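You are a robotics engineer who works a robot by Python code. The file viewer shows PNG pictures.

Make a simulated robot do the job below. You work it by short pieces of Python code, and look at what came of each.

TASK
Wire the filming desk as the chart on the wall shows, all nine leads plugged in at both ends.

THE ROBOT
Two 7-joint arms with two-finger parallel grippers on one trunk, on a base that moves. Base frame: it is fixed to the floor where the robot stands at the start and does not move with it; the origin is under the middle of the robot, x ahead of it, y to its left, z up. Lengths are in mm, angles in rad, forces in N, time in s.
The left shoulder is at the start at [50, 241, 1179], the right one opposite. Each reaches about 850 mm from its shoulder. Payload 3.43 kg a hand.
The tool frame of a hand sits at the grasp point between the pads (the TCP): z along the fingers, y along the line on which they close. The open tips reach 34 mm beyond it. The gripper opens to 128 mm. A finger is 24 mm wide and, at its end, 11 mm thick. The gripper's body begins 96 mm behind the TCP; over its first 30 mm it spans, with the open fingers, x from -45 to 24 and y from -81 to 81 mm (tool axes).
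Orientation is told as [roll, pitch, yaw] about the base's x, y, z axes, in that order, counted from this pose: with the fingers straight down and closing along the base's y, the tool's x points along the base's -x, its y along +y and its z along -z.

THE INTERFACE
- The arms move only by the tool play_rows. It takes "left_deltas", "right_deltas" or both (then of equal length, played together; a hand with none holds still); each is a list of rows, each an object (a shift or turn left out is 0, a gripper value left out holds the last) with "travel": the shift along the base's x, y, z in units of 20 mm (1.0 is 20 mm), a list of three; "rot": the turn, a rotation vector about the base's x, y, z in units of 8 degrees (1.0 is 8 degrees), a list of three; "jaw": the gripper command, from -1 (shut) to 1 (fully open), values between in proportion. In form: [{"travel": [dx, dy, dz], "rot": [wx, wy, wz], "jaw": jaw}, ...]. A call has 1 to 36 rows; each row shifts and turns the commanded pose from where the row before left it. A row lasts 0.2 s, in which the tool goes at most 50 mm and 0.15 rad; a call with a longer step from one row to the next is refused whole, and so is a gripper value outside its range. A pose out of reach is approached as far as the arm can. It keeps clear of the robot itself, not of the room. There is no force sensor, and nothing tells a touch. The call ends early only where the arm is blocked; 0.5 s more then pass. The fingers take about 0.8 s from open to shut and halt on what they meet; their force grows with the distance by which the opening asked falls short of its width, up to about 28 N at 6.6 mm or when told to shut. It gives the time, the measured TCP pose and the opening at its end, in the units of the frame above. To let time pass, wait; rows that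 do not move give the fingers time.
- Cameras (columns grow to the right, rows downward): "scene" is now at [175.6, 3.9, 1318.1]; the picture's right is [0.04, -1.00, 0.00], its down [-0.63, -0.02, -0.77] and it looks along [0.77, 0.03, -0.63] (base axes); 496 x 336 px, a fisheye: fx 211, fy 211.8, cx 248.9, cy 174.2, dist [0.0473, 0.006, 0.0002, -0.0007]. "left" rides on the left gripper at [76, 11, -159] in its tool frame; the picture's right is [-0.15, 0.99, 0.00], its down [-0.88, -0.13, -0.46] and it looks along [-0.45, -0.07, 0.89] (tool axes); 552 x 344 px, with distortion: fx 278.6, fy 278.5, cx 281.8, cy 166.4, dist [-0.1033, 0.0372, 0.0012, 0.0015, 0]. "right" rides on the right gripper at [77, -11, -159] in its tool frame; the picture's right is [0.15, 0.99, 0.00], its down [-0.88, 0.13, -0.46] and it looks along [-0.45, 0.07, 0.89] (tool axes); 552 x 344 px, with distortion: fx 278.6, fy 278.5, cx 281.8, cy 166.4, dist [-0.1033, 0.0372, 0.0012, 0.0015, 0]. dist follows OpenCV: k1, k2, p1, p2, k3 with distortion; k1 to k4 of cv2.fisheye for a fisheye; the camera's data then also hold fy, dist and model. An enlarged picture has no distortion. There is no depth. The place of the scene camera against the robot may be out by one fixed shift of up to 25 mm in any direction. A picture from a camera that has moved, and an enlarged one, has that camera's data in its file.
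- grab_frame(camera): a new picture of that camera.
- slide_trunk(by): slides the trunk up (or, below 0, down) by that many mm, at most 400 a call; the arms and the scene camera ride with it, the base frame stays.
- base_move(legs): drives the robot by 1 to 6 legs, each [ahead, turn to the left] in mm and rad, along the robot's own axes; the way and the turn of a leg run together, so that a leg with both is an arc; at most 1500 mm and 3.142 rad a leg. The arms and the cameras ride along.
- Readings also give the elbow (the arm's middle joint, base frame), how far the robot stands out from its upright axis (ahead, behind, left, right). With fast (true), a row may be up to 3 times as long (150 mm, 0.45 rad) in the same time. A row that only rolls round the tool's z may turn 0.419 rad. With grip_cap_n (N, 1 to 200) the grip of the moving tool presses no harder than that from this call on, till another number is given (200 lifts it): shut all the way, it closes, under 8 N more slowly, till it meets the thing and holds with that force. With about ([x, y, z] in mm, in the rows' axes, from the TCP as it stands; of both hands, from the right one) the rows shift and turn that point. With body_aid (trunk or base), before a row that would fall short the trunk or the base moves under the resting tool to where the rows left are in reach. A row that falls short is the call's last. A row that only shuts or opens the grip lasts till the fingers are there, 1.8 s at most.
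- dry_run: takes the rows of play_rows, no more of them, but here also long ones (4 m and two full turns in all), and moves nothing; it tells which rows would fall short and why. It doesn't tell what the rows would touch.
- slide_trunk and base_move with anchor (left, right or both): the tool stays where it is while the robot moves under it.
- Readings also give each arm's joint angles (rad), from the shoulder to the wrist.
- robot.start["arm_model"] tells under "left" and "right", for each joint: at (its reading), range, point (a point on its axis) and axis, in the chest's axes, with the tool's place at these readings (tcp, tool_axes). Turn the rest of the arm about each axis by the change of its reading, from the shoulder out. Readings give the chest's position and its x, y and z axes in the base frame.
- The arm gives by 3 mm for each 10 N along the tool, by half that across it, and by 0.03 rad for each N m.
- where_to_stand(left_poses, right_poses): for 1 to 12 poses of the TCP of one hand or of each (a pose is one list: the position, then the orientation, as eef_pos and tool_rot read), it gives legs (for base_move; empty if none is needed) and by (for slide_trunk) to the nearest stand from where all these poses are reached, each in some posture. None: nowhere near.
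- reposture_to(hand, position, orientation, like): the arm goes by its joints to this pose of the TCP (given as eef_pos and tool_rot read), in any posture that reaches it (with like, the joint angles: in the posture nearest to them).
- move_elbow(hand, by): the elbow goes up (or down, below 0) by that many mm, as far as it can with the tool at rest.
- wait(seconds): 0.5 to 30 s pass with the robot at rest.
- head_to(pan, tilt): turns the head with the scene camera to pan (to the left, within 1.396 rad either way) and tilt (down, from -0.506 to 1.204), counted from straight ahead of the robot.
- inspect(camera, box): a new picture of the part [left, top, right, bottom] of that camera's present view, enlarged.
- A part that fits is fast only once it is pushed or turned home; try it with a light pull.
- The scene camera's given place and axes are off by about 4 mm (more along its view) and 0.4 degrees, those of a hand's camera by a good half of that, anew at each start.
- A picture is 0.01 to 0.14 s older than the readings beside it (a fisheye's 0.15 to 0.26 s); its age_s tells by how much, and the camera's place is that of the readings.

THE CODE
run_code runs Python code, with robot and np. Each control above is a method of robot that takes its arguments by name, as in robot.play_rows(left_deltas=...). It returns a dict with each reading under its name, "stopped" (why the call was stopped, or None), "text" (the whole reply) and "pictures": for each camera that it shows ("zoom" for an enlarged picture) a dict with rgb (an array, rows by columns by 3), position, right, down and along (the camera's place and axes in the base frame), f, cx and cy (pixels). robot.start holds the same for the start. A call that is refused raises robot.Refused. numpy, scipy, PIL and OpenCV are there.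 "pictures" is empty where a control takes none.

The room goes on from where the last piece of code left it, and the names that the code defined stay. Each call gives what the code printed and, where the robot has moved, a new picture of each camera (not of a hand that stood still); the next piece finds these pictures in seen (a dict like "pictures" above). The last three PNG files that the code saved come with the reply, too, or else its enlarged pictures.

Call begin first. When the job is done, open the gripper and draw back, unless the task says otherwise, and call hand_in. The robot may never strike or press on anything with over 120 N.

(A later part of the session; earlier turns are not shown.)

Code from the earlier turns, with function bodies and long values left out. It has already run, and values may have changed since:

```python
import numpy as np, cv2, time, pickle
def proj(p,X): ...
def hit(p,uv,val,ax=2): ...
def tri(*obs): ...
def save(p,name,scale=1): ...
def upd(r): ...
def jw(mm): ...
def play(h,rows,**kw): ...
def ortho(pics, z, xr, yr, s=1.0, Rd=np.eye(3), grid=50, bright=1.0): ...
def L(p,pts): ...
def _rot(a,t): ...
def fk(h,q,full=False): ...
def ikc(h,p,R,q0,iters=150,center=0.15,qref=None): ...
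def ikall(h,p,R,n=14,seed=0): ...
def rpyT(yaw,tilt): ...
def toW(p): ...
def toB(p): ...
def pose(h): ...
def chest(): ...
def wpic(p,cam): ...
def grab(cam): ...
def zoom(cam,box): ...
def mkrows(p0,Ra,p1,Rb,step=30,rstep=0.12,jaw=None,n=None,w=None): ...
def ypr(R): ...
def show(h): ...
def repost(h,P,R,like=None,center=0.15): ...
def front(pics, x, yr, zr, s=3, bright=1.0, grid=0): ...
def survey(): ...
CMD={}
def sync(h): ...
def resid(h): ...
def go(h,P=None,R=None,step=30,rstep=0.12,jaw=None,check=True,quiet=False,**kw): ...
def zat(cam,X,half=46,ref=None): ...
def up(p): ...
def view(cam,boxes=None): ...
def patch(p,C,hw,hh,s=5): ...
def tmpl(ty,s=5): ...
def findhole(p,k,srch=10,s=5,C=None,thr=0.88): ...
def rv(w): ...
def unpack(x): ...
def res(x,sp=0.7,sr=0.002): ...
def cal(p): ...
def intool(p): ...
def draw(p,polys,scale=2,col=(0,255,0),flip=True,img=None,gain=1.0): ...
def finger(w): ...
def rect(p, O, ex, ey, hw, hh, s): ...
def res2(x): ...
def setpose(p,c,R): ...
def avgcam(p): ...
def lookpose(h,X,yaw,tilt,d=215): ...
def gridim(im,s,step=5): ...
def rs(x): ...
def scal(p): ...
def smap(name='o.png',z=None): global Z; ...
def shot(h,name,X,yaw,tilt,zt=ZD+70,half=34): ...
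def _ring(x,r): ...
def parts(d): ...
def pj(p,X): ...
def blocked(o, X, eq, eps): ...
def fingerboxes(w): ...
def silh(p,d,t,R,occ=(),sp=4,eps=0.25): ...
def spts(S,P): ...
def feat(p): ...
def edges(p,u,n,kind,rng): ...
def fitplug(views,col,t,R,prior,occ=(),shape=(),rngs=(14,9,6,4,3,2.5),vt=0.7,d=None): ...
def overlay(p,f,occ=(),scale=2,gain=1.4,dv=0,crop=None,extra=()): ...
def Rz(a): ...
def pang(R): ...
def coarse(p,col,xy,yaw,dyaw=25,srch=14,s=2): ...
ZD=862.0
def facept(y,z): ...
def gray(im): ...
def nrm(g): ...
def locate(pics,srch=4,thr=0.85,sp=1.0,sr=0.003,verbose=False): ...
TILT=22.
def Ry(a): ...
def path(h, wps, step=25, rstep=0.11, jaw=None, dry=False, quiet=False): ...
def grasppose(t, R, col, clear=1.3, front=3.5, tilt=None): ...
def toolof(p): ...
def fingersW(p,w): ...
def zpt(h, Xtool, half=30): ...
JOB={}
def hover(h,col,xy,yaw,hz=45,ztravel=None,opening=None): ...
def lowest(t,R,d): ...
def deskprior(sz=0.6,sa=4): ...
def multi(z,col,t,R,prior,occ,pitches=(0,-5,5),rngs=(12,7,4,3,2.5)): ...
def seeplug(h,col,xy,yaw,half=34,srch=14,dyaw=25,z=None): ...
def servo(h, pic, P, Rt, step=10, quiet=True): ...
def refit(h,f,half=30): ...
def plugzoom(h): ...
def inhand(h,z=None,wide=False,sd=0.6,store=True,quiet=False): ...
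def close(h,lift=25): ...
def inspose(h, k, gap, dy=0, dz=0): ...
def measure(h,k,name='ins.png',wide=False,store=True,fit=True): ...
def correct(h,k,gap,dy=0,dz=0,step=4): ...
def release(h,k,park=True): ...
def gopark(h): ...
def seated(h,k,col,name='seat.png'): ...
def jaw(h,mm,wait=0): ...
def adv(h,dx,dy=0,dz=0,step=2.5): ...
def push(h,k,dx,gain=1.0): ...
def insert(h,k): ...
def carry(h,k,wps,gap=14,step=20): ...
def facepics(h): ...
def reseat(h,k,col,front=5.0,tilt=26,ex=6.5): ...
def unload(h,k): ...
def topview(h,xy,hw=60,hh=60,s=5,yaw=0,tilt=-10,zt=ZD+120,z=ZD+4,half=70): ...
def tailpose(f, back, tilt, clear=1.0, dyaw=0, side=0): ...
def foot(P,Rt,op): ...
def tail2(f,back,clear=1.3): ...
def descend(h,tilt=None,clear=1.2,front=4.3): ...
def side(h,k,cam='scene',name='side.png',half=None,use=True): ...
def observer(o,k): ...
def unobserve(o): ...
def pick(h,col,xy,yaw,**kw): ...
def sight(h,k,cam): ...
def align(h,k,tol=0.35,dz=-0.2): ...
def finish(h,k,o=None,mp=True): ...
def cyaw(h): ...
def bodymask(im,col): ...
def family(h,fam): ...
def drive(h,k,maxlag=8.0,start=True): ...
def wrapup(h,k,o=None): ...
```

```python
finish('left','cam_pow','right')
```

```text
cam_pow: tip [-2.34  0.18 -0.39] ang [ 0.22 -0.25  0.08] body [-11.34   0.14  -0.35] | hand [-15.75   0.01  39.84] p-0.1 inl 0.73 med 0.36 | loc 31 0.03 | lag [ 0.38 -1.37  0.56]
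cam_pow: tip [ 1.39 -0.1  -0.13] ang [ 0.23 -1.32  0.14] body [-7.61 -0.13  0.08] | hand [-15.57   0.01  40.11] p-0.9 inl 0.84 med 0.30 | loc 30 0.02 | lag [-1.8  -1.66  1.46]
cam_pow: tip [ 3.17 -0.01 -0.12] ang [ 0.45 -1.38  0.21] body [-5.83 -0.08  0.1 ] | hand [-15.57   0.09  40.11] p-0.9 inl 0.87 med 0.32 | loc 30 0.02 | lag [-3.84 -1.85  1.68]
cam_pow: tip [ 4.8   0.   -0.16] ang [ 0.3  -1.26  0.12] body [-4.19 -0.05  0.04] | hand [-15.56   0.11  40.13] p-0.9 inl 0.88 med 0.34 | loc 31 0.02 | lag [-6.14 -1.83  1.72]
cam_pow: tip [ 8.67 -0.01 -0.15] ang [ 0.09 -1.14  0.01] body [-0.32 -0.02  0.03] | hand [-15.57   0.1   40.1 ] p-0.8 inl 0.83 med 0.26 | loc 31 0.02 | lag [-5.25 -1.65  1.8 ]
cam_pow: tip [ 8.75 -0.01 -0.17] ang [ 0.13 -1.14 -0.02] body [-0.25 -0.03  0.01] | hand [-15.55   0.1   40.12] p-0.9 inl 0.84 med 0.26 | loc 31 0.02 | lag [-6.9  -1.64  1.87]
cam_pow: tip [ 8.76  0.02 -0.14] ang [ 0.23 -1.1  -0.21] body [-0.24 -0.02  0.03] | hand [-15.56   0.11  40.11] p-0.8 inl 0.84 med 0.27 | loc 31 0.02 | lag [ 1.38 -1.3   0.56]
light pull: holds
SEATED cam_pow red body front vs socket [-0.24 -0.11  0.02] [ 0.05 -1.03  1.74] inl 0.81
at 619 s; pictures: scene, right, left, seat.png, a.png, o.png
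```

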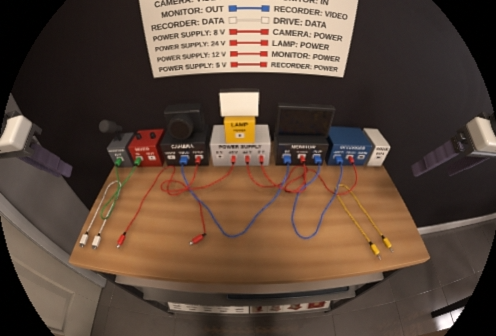

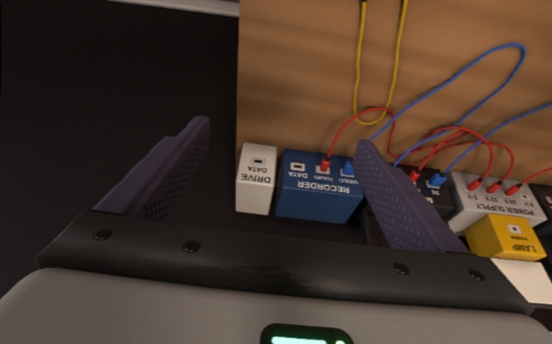

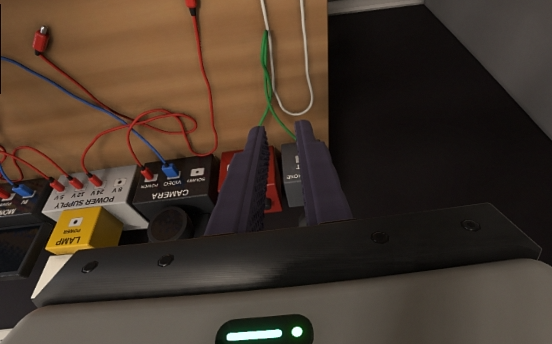

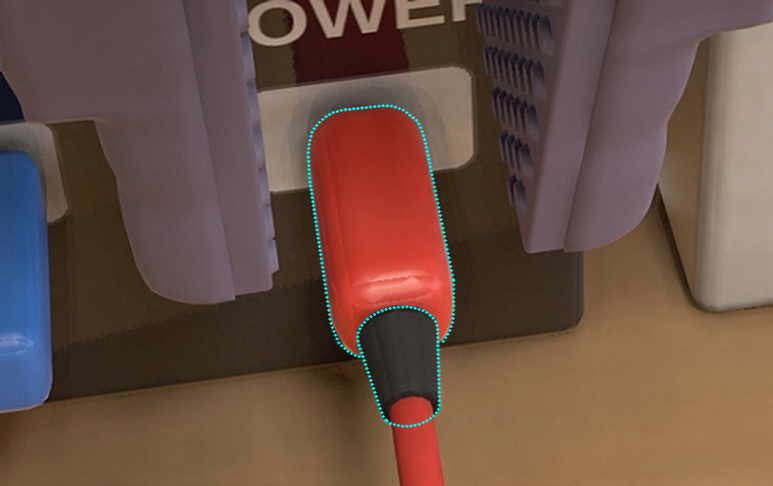

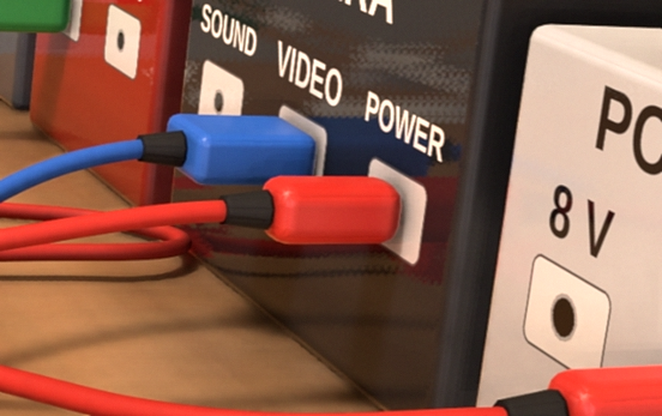

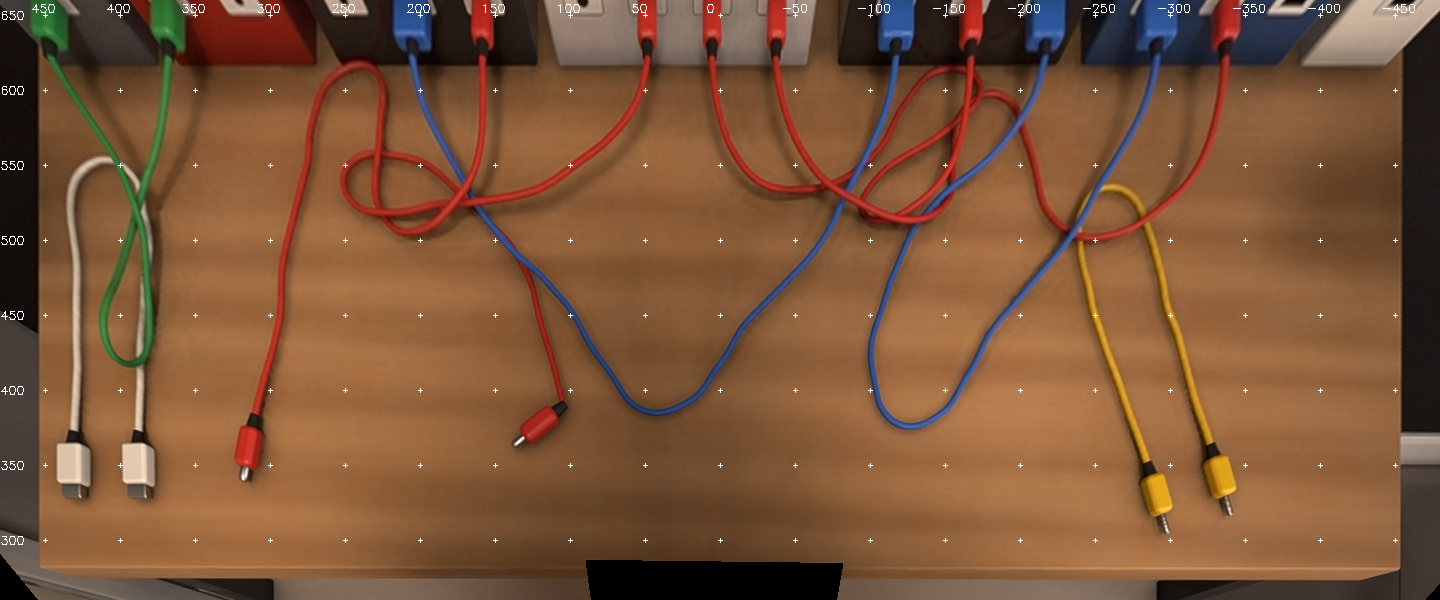

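```python
path('left',[([400,360,1020],-90,22)],quiet=True)
pick('left','red',[360,314],-188)
carry('left','p8',[([385,270,970],-135,TILT),([430,170,985],-75,TILT),([490,100,980],-25,TILT),([535,88,960],-5,TILT)])
observer('right','p8'); print(sight('left','p8','right'))
```

```text
left cmd [373.73 312.07 944.32] [172.  22.   0.] res [-0.91 -1.79 -2.12  0.11 -0.01  0.21] w 23.8 q [ 1.93  0.96 -2.11  1.79  1.94 -1.62 -2.54]
plug red score 0.86 [349.81 316.39 867.47] [169.82  -0.62  -1.44] inl 0.82 med 0.33
plug red score 0.84 [350.64 316.6  867.1 ] [169.62  -1.15  -1.27] inl 0.78 med 0.33
plug red score 0.83 [350.57 316.45 867.08] [169.68  -0.98  -1.67] inl 0.81 med 0.41
plug red score 0.84 [350.26 317.46 867.03] [169.65  -0.89  -1.2 ] inl 0.8 med 0.39
grasp error along,side,up [-0.78 -0.38 -0.09] corner over plug bottom 1.08 res [-0.2   0.62 -1.45  0.08 -0.4  -0.06]
in tool [-15.48   0.43  39.43] [ 0.23 -0.18 -1.32]
in hand [-16.29   0.07  39.81] [-0.36  1.03 -0.09] slip [ 0.9   0.18 -0.43] inl 0.79 med 0.39 w 10.9
left cmd [569.73  85.24 931.94] [ 0.42 20.97  0.1 ] res [-0.92 -0.2  -1.34 -0.05  0.23 -0.08] w 10.9 q [ 1.94  0.3  -2.18  1.56  1.58 -0.97  1.28]
p8: tip [-15.9   -0.88  -2.03] ang [-0.39 -0.79 -0.11] body [-24.9   -0.82  -1.91] | hand [-15.91  -0.11  39.93] p0.6 inl 0.77 med 0.31 | loc 23 0.04 | lag [-1.42 -0.57 -1.5 ]
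p8: tip [-4.41  0.59  0.55] ang [ 0.36 -0.17 -0.06] body [-13.41   0.54   0.58] | hand [-15.89  -0.06  39.89] p0.5 inl 0.78 med 0.25 | loc 22 0.03 | lag [-0.71 -0.11 -0.89]
side view: loc 26 0.03 moves it by [-0.13  0.    0.21] ang [ 0.61  0.29 -0.02] inl 0.65 med 0.71 n 48
p8: tip [-4.41  0.71  1.16] ang [ 0.52  0.75 -0.12] body [-13.41   0.62   1.04] | hand [-16.06   0.03  39.45] p1.4 inl 0.77 med 0.40 | loc 22 0.03 | lag [-0.71 -0.11 -0.89]
True
at 643 s; pictures: scene, right, left, held.png, side.png, ins.png
```

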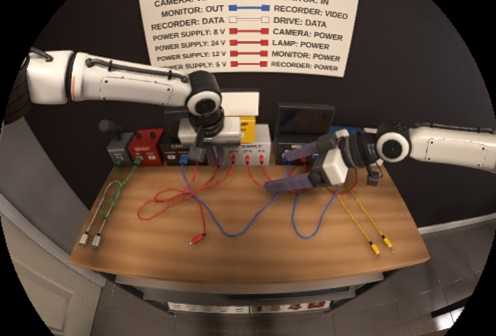

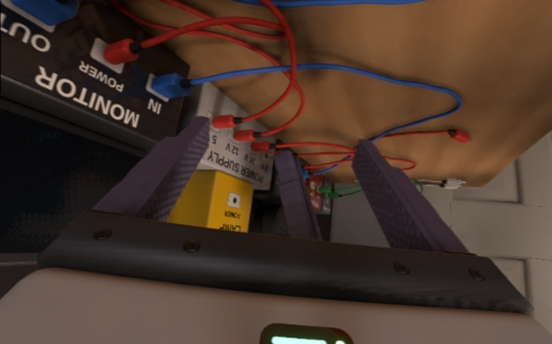

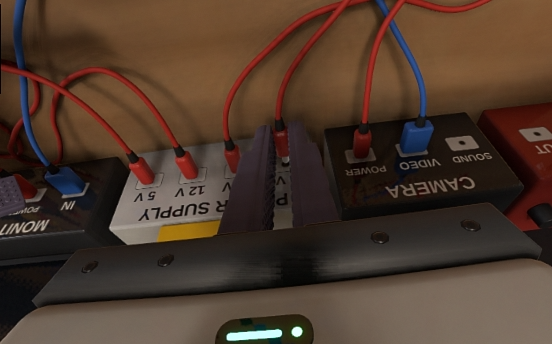

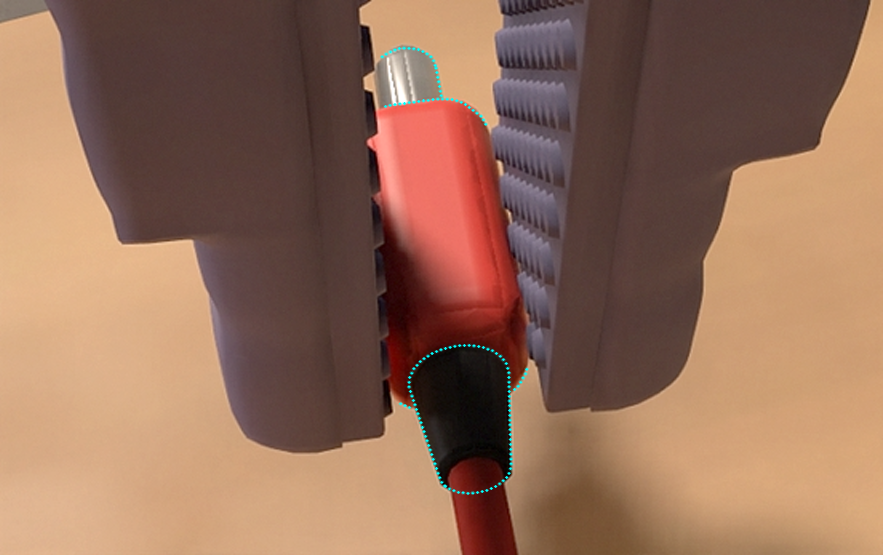

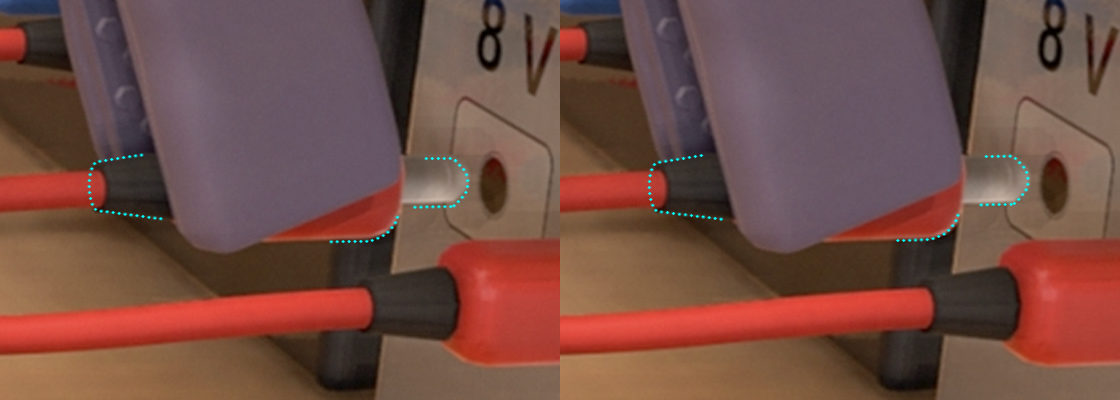

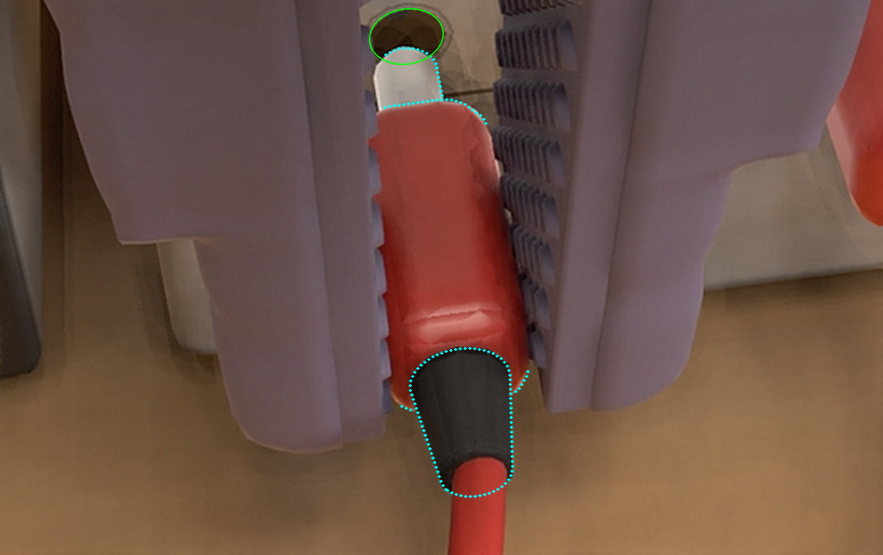

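```python
finish('left','p8','right')
```

```text
p8: tip [-2.24  0.29 -0.14] ang [-0.01  0.09 -0.03] body [-11.24   0.29  -0.15] | hand [-16.03   0.03  39.49] p1.3 inl 0.74 med 0.38 | loc 22 0.03 | lag [-0.84  0.23 -0.9 ]
p8: tip [ 1.67 -0.08 -0.12] ang [-0.   -0.76 -0.03] body [-7.32 -0.08  0.  ] | hand [-15.86  -0.    39.73] p0.6 inl 0.86 med 0.27 | loc 22 0.03 | lag [-2.82 -0.15 -0.38]
p8: tip [ 3.24 -0.06 -0.07] ang [ 0.02 -1.01 -0.02] body [-5.76 -0.07  0.08] | hand [-15.88   0.02  39.71] p0.7 inl 0.87 med 0.30 | loc 22 0.03 | lag [-5.07 -0.16 -0.15]
p8: tip [6.63 0.03 0.26] ang [ 0.24 -0.27  0.2 ] body [-2.37 -0.01  0.3 ] | hand [-16.03   0.09  39.49] p1.3 inl 0.81 med 0.37 | loc 23 0.03 | lag [-5.71 -0.31 -0.14]
p8: tip [ 8.75 -0.05  0.01] ang [ 0.1  -0.86  0.25] body [-0.25 -0.07  0.14] | hand [-15.93   0.03  39.63] p0.9 inl 0.84 med 0.33 | loc 23 0.03 | lag [-6.73 -0.38  0.04]
p8: tip [ 8.84 -0.07  0.04] ang [ 0.04 -0.74  0.27] body [-0.16 -0.08  0.16] | hand [-15.94   0.03  39.63] p0.9 inl 0.83 med 0.36 | loc 23 0.03 | lag [-8.4  -0.45  0.09]
p8: tip [ 8.8  -0.06  0.02] ang [ 0.02 -0.79  0.53] body [-0.2  -0.06  0.14] | hand [-15.93   0.04  39.63] p0.9 inl 0.84 med 0.34 | loc 23 0.03 | lag [ 0.15  0.14 -0.88]
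light pull: holds
SEATED p8 red body front vs socket [ 0.05 -0.09 -0.11] [ 0.1  -0.58 -3.26] inl 0.78
at 657 s; pictures: scene, right, left, seat.png, a.png, o.png
```

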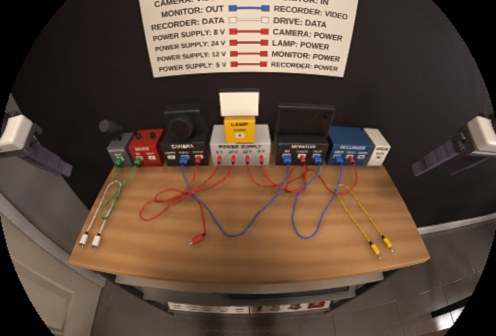

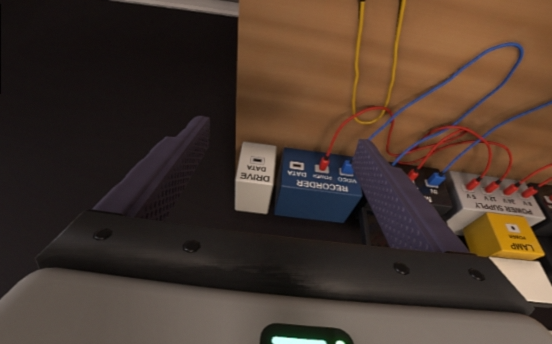

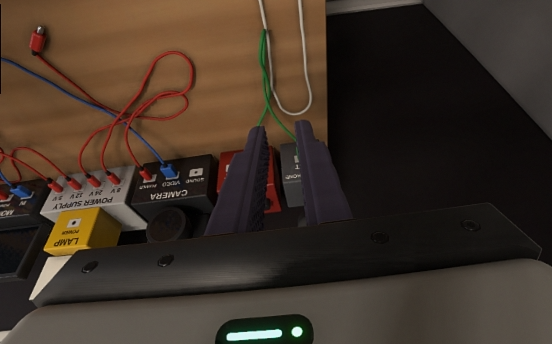

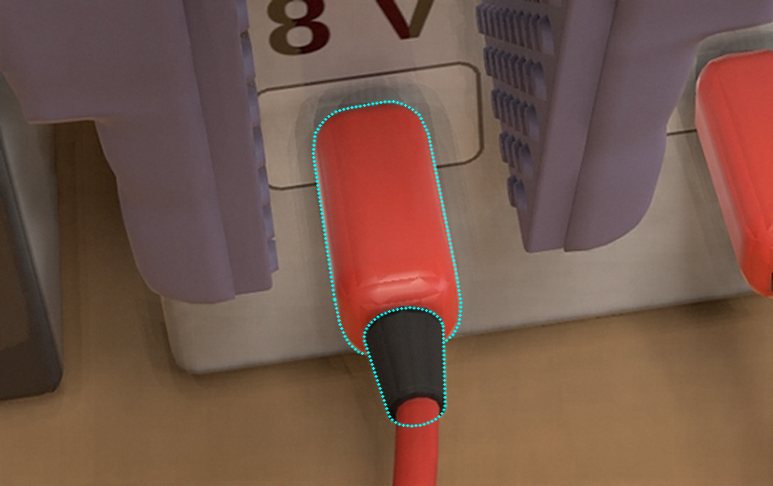

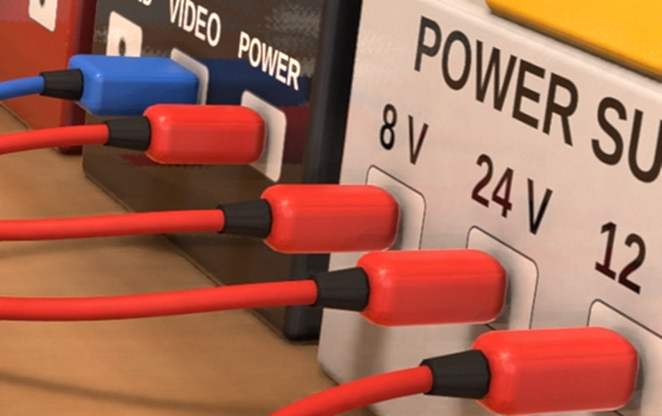

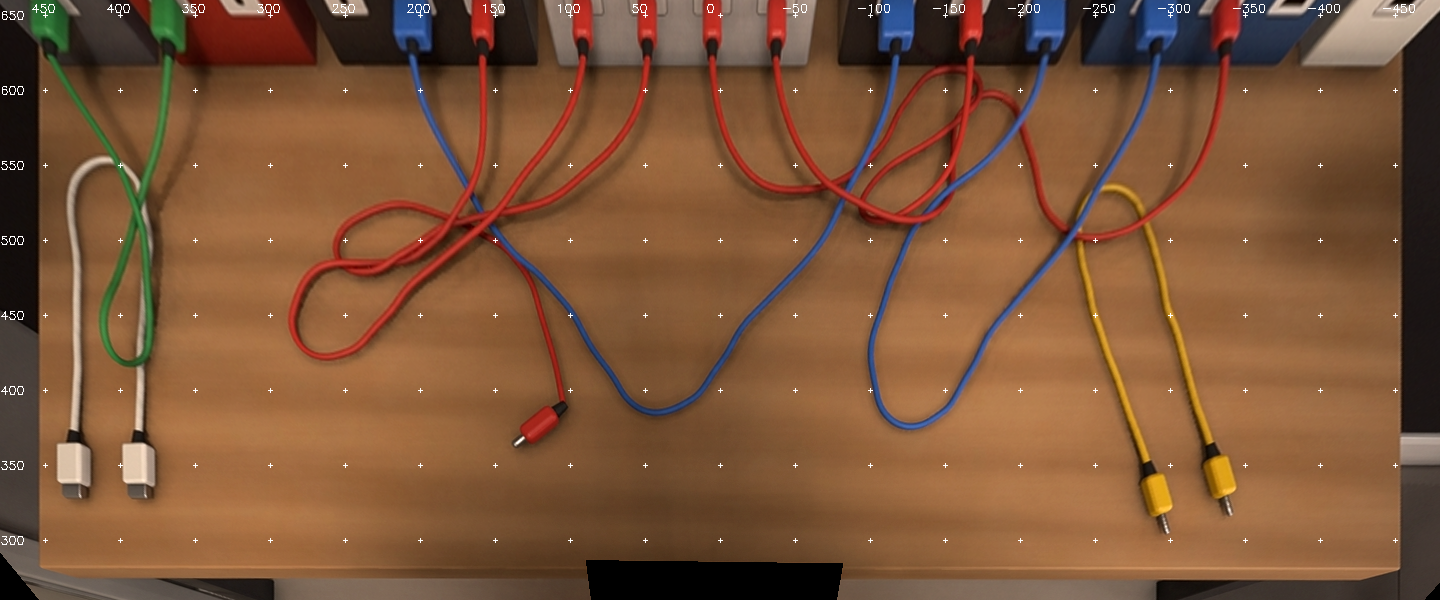

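```python
family('right','A')
path('right',[([400,-150,1030],-100,22),([390,0,1010],-190,22)],quiet=True)
f=hover('right','red',[378,120],-233)
```

```text
ik [ 2.31  1.28 -1.79  2.24 -1.45  1.57 -2.19] 0.0 0.27
right [ 400.27 -299.09 1120.1 ] yaw,tilt,roll [-0.16 24.92 -0.  ] w 109.9 q [ 2.24  1.27 -1.7   2.24 -1.46  1.6  -2.19] el [ 135. -530. 1244.]
[ 0.27  0.91  0.1   0.    0.08 -0.16]
right cmd [386.34 108.93 944.32] [127.  22.  -0.] res [ 0.34  1.05  2.68 -0.21 -0.29  0.16] w 24.1 q [ 1.96 -0.04 -2.1   1.45 -0.68  0.93  1.98]
plug red score 0.91 [371.25 129.63 867.23] [128.99  -0.23   0.44] inl 0.76 med 0.21
at 673 s; pictures: scene, right, hover.png
```

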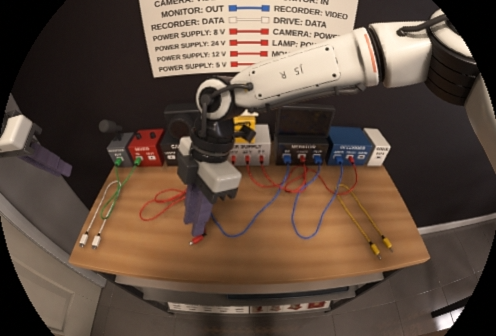

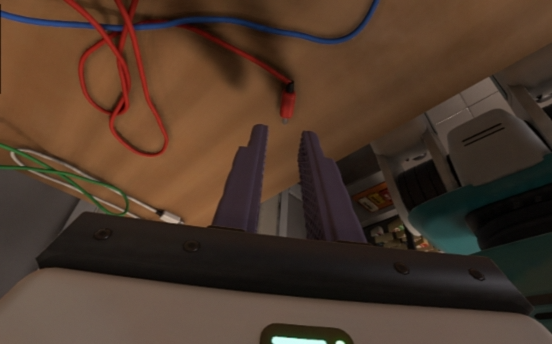

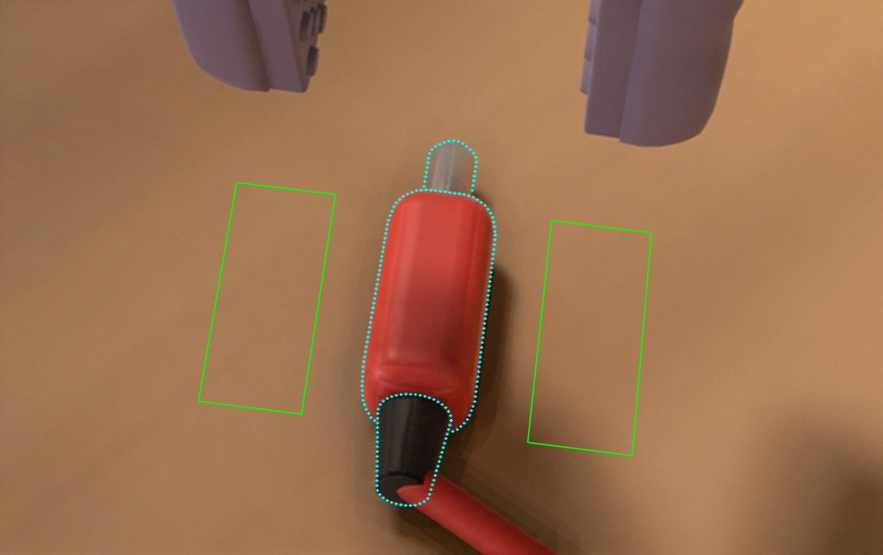

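```python
descend('right'); close('right')
path('right',[([385,90,940],-170,TILT),([400,40,945],-110,TILT),([440,0,960],-55,TILT),([490,5,985],-15,TILT)],step=15)
inhand('right',wide=True)
z=scal(zat('scene',[490,150,ZD],45,scal(grab('scene')))); save(np.clip(z['rgb']*1.3,0,255).astype(np.uint8),'a.png',1.6)
```

```text
plug red score 0.89 [371.56 129.1  867.7 ] [128.88  -0.76   1.82] inl 0.68 med 0.31
plug red score 0.87 [371.54 130.71 868.23] [128.71  -0.65   1.51] inl 0.72 med 0.41
grasp error along,side,up [-0.99  0.16 -0.75] corner over plug bottom -0.14 res [ 0.2   2.33  0.41  0.02 -0.06 -0.06]
in tool [-15.76  -0.09  38.57] [-0.05 -0.67  1.7 ]
in hand [-16.45  -0.07  38.81] [0.61 0.47 0.  ] slip [ 0.73 -0.26 -0.32] inl 0.73 med 0.36 w 10.6
right cmd [490.   5. 985.] [-15.  22.   0.] res [ 1.44  2.15  0.3  -0.14  0.09  0.16] w 10.6 q [ 1.95  0.08 -1.92  1.62 -1.58  1.32 -1.37]
in hand [-16.28  -0.23  39.18] [-0.24  0.   -0.01] slip [ 0.71 -0.15 -0.58] inl 0.81 med 0.47 w 10.6
at 685 s; pictures: scene, right, low.png, held.png, a.png
```

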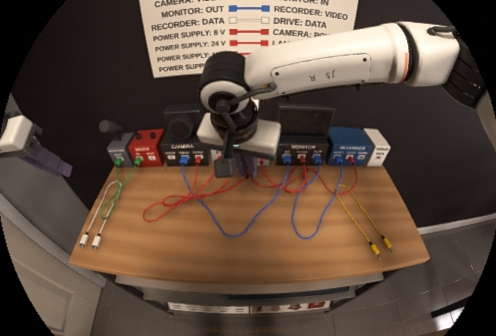

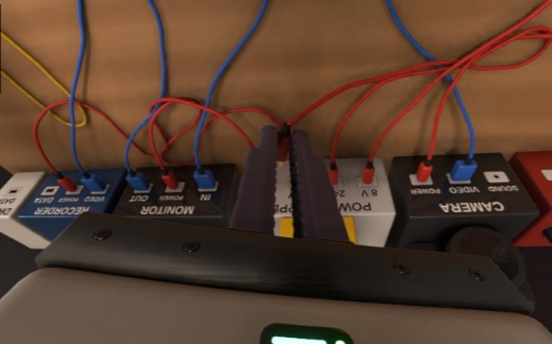

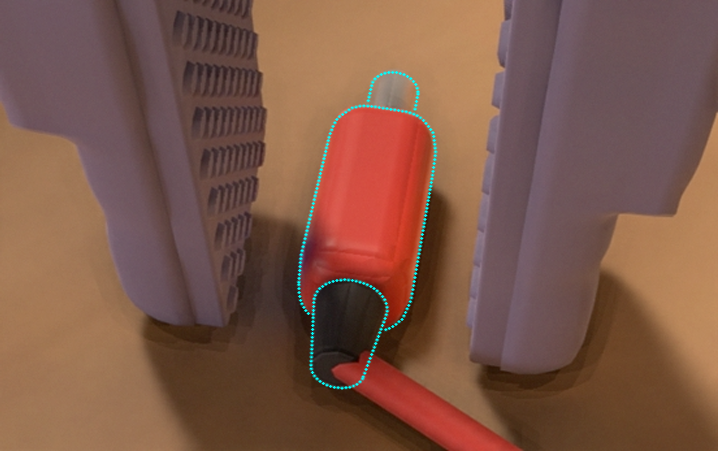

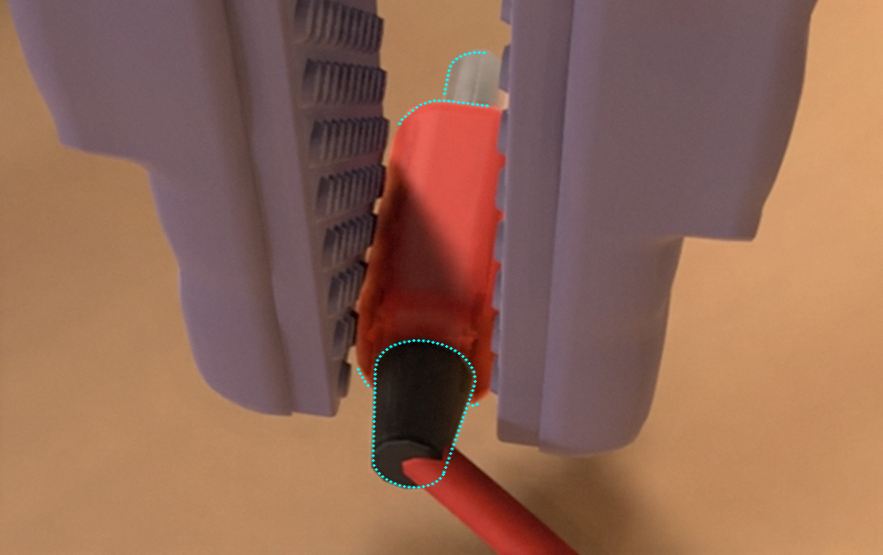

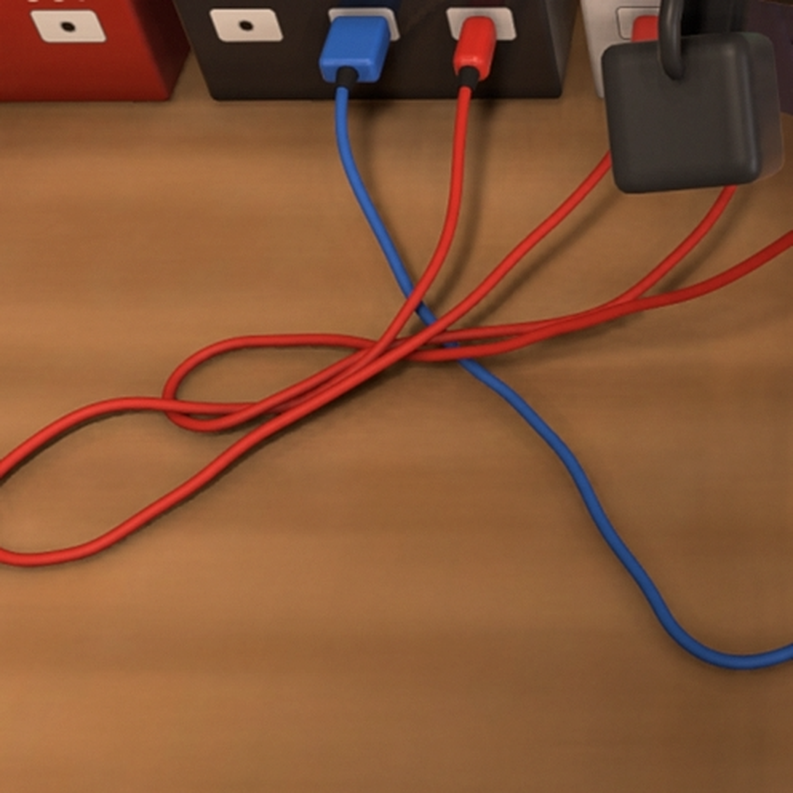

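```python
def facepics(h):
    hi=CMD[h][0][2]>985
    return [avgcam(zoom(h,b)) for b in(([60,25,292,170],[275,25,507,170]) if hi else ([30,95,262,240],[305,95,537,240]))]
carry('right','lamp',[([520,20,1005],-3,TILT)],step=12)
observer('left','lamp'); print(sight('right','lamp','left'))
```

```text
right cmd [ 569.42   25.77 1003.83] [ 0.33 22.    0.01] res [ 0.49  1.04  0.47  0.05 -0.4  -0.31] w 10.6 q [ 1.88  0.04 -1.87  1.3  -1.56  1.25 -1.88]
lamp: tip [-14.55   1.35   0.03] ang [-0.2  -0.08 -0.01] body [-23.55   1.38   0.04] | hand [-16.2   -0.19  39.31] p-0.2 inl 0.75 med 0.41 | loc 26 0.02 | lag [-0.6   1.45  0.11]
lamp: tip [-4.85  0.4   1.08] ang [ 0.33 -0.05  0.07] body [-13.85   0.35   1.09] | hand [-16.18  -0.18  39.17] p-0.1 inl 0.67 med 0.42 | loc 28 0.02 | lag [-0.31  1.65  1.15]
side view: loc 38 0.03 moves it by [-0.17 -0.01  0.26] ang [0.33 0.28 0.11] inl 0.42 med 0.85 n 49
lamp: tip [-4.85  0.41  1.06] ang [ 0.34 -0.09  0.07] body [-13.85   0.36   1.07] | hand [-16.17  -0.18  39.19] p-0.2 inl 0.65 med 0.39 | loc 28 0.02 | lag [-0.31  1.65  1.15]
False
at 691 s; pictures: scene, right, left, side.png, ins.png
```

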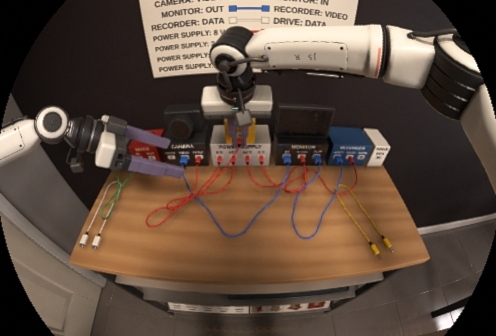

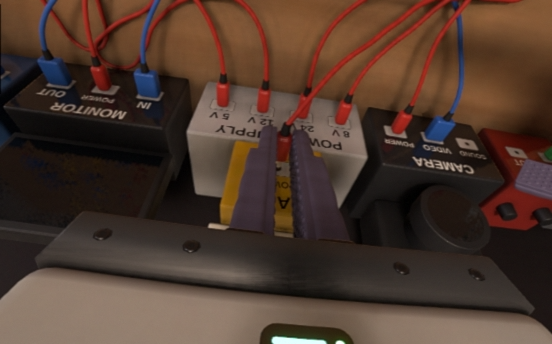

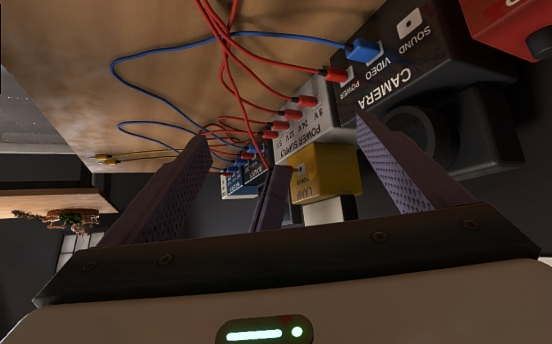

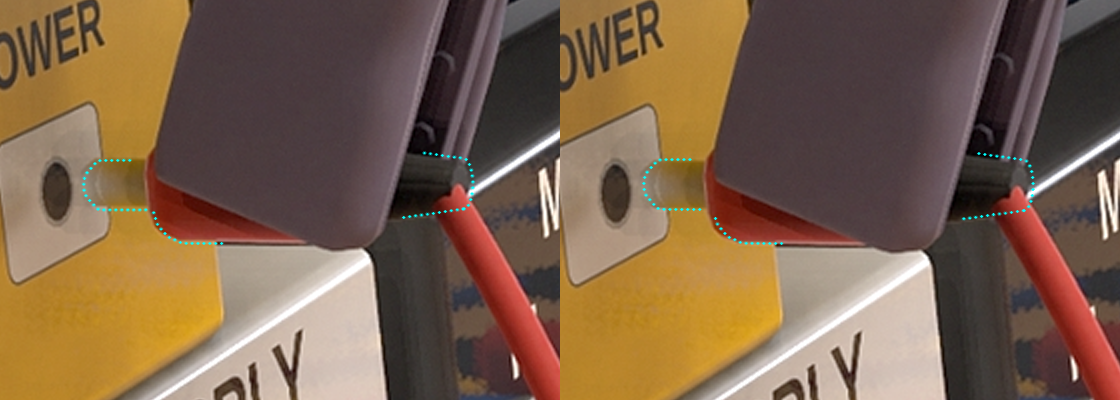

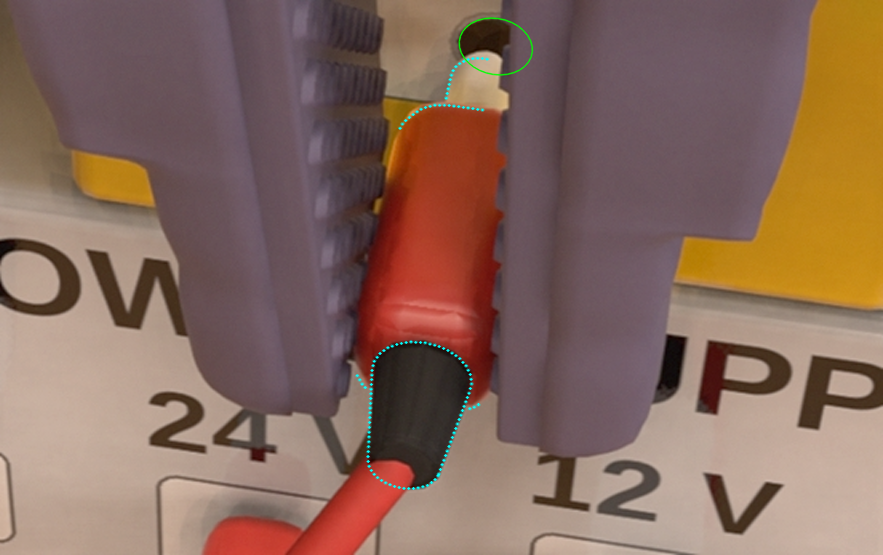

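```python
JOB['right']['sd']=0.3; finish('right','lamp','left')
```

```text
lamp: tip [-2.02 -0.06  0.4 ] ang [-0.15 -0.09  0.07] body [-11.02  -0.04   0.42] | hand [-15.93  -0.21  38.65] p-0.3 inl 0.61 med 0.45 | loc 32 0.02 | lag [0.29 1.68 1.36]
lamp: tip [-2.31 -0.08  0.26] ang [-0.17 -0.02  0.05] body [-11.31  -0.06   0.26] | hand [-15.94  -0.21  38.64] p-0.3 inl 0.61 med 0.47 | loc 33 0.02 | lag [-0.02  1.64  1.65]
lamp: tip [-2.21 -0.09 -0.63] ang [-0.11 -0.14  0.04] body [-11.21  -0.07  -0.6 ] | hand [-15.93  -0.18  38.68] p-0.4 inl 0.60 med 0.43 | loc 33 0.02 | lag [0.08 1.53 1.21]
lamp: tip [-2.23 -0.   -0.91] ang [-0.09 -0.15  0.  ] body [-11.23   0.01  -0.89] | hand [-15.92  -0.18  38.68] p-0.4 inl 0.62 med 0.42 | loc 33 0.02 | lag [0.07 1.53 0.58]
lamp: tip [-2.28  0.06 -0.94] ang [-0.07 -0.14  0.04] body [-11.28   0.07  -0.92] | hand [-15.92  -0.18  38.68] p-0.4 inl 0.62 med 0.44 | loc 33 0.02 | lag [ 0.02  1.58 -0.02]
lamp: tip [-2.32  0.15 -0.21] ang [-0.07 -0.07  0.06] body [-11.32   0.16  -0.2 ] | hand [-15.94  -0.18  38.65] p-0.3 inl 0.60 med 0.42 | loc 33 0.02 | lag [-0.02  1.71  0.08]
lamp: tip [1.21 0.07 0.32] ang [-0.08 -0.26  0.01] body [-7.79  0.09  0.36] | hand [-15.97  -0.2   38.62] p-0.2 inl 0.66 med 0.48 | loc 33 0.02 | lag [-2.46  1.7   0.76]
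lamp: tip [3.15 0.05 0.32] ang [-0.19 -0.46 -0.08] body [-5.85  0.08  0.4 ] | hand [-15.98  -0.22  38.62] p-0.1 inl 0.66 med 0.54 | loc 33 0.03 | lag [-4.32  1.83  1.03]
lamp: tip [7.59 0.13 0.51] ang [ 0.31  0.04 -0.  ] body [-1.41  0.08  0.5 ] | hand [-15.99  -0.15  38.51] p0.0 inl 0.70 med 0.36 | loc 33 0.02 | lag [-3.87  1.59  1.03]
lamp: tip [8.11 0.15 0.51] ang [ 0.31  0.01 -0.05] body [-0.89  0.1   0.51] | hand [-16.    -0.15  38.51] p0.0 inl 0.66 med 0.41 | loc 33 0.02 | lag [-5.66  1.55  1.14]
lamp: tip [8.14 0.16 0.48] ang [-0.04 -0.07 -0.2 ] body [-0.86  0.17  0.49] | hand [-15.97  -0.13  38.52] p0.0 inl 0.68 med 0.39 | loc 33 0.03 | lag [-7.4   1.84  1.24]
lamp: tip [8.15 0.14 0.5 ] ang [-0.03 -0.05 -0.18] body [-0.85  0.14  0.51] | hand [-15.98  -0.13  38.52] p0.0 inl 0.69 med 0.36 | loc 33 0.03 | lag [-8.53  1.88  1.34]
lag limit
not home
NOT FINISHED
at 697 s; pictures: scene, right, ins.png
```

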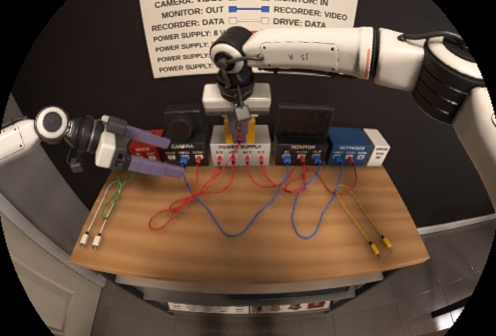

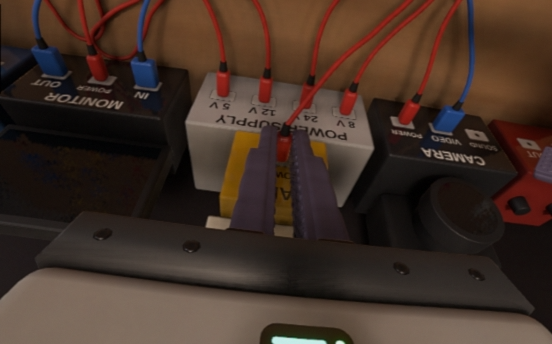

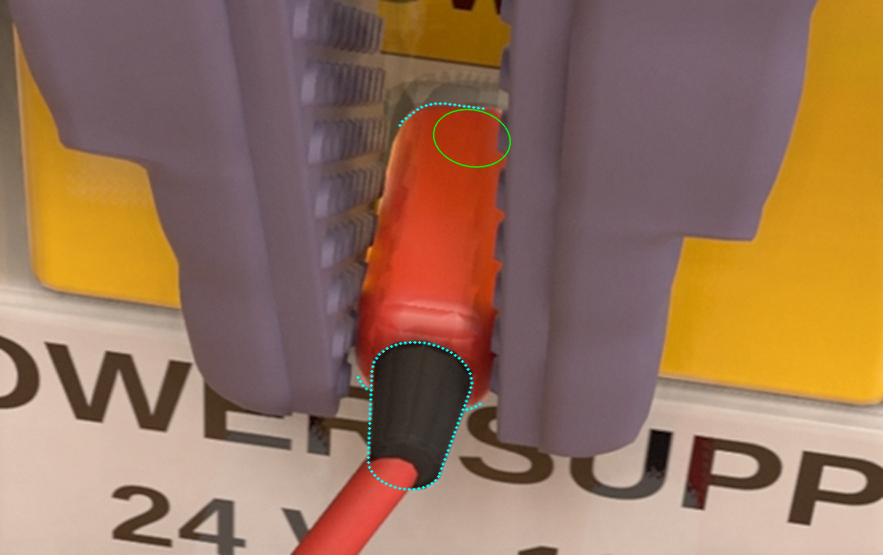

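```python
if unload('right','lamp'): wrapup('right','lamp','left')
```

```text
lamp: tip [8.1  0.12 0.55] ang [ 0.05 -0.17 -0.4 ] body [-0.9   0.11  0.57] | hand [-15.98  -0.12  38.5 ] p0.0 inl 0.70 med 0.37 | loc 33 0.02 | lag [1.01 1.75 0.2 ]
light pull: holds
SEATED lamp red body front vs socket [ 0.24 -0.07 -0.38] [-0.08  0.44  1.43] inl 0.76
at 708 s; pictures: scene, right, left, seat.png, a.png, o.png
```

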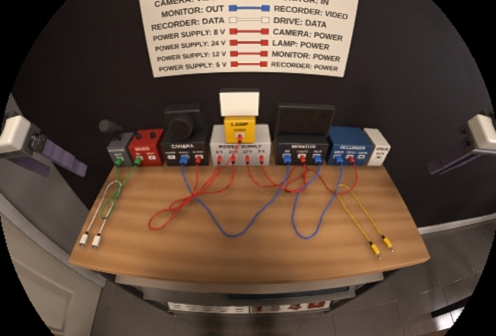

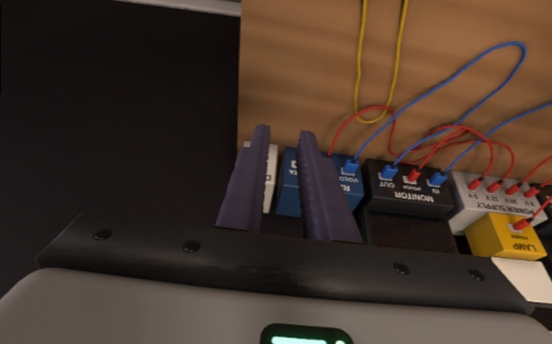

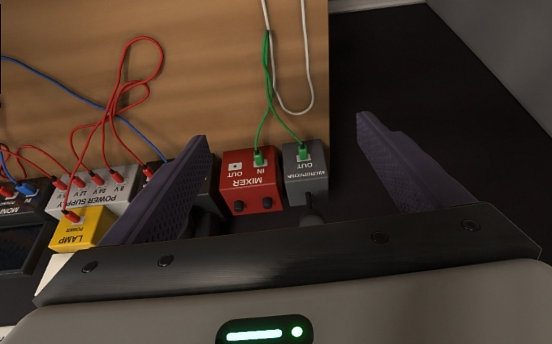

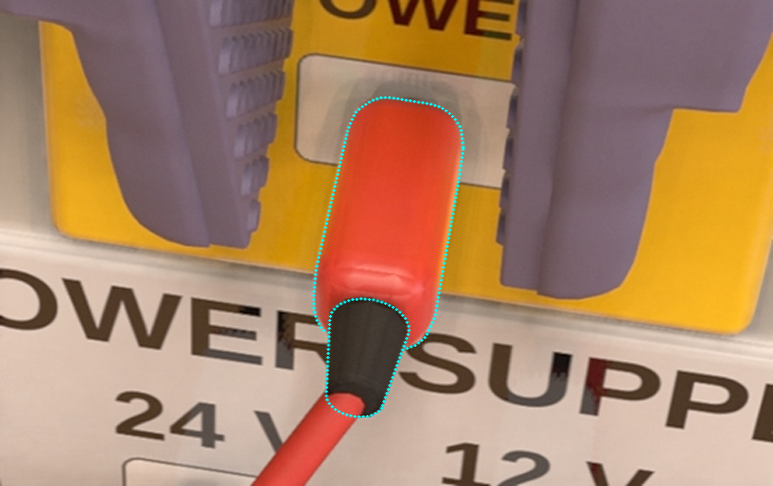

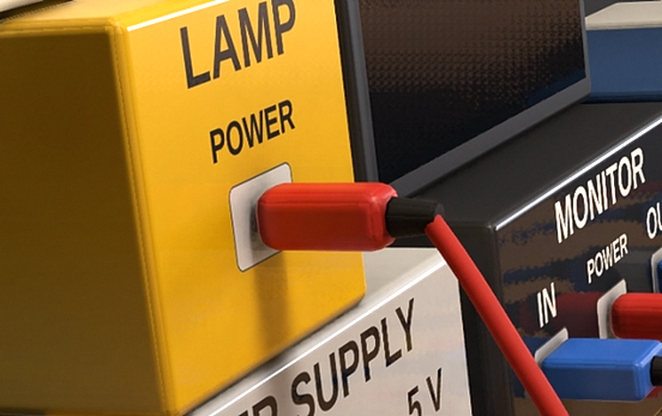

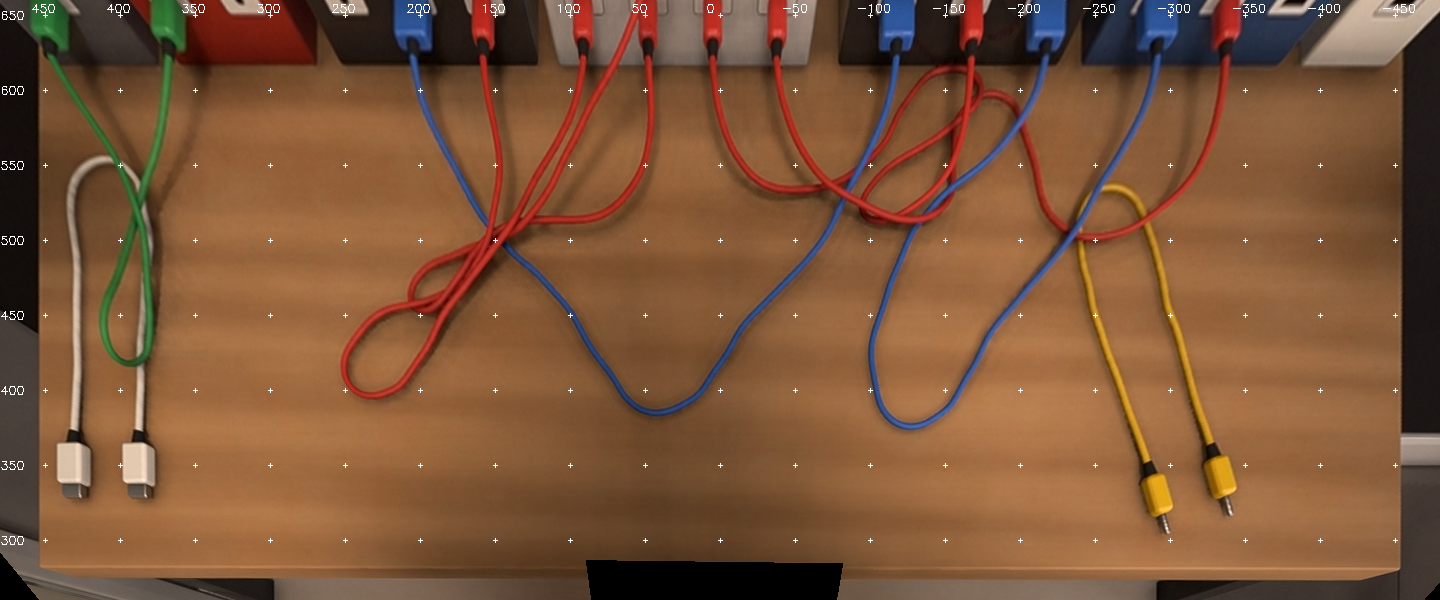

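```python
family('right','B')
path('right',[([400,-330,1020],100,22)],quiet=True)
pick('right','yellow',[330,-290],197)
path('right',[([355,-250,955],150,TILT),([355,-150,970],100,TILT),([350,-40,970],75,TILT),([335,60,950],55,TILT)],step=15)
smap()
```

```text
ik [ 2.31  1.27 -1.77  2.24  1.7  -1.59  0.95] 0.0 0.28
right [ 399.7  -300.11 1119.8 ] yaw,tilt,roll [ 0.12 25.1   0.06] w 20.8 q [ 2.25  1.28 -1.72  2.24  1.69 -1.59  0.95] el [ 135. -534. 1245.]
[-0.3  -0.11 -0.2   0.05 -0.1   0.15]
right cmd [ 343.26 -285.95  944.32] [-163.   22.    0.] res [ 0.48 -0.44  0.98 -0.1  -0.03  0.1 ] w 23.7 q [ 1.74  0.97 -1.82  1.93  1.85 -1.75 -2.5 ]
plug yellow score 0.37 [ 320.55 -297.32  867.71] [-163.6     0.23    1.3 ] inl 0.78 med 0.4
plug yellow score 0.36 [ 320.01 -296.97  867.53] [-163.43   -0.31    1.81] inl 0.75 med 0.32
plug yellow score 0.43 [ 320.3  -296.89  867.32] [-163.46   -0.25    1.08] inl 0.78 med 0.32
grasp error along,side,up [-0.02  0.06 -0.25] corner over plug bottom 0.82 res [ 1.4   0.34  0.51 -0.23 -0.23  0.06]
in tool [-14.58  -0.12  39.1 ] [ 0.03 -0.28  0.95]
in hand [-15.25  -0.41  39.43] [-0.71  0.6  -0.03] slip [ 0.75 -0.19 -0.34] inl 0.62 med 0.53 w 10.7
right cmd [335.  60. 950.] [55. 22.  0.] res [-0.1  -0.17 -0.8   0.03 -0.15  0.03] w 10.7 q [ 1.84  0.23 -1.83  2.14  1.35 -1.05  1.03]
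at 732 s; pictures: scene, right, low.png, held.png, o.png
```

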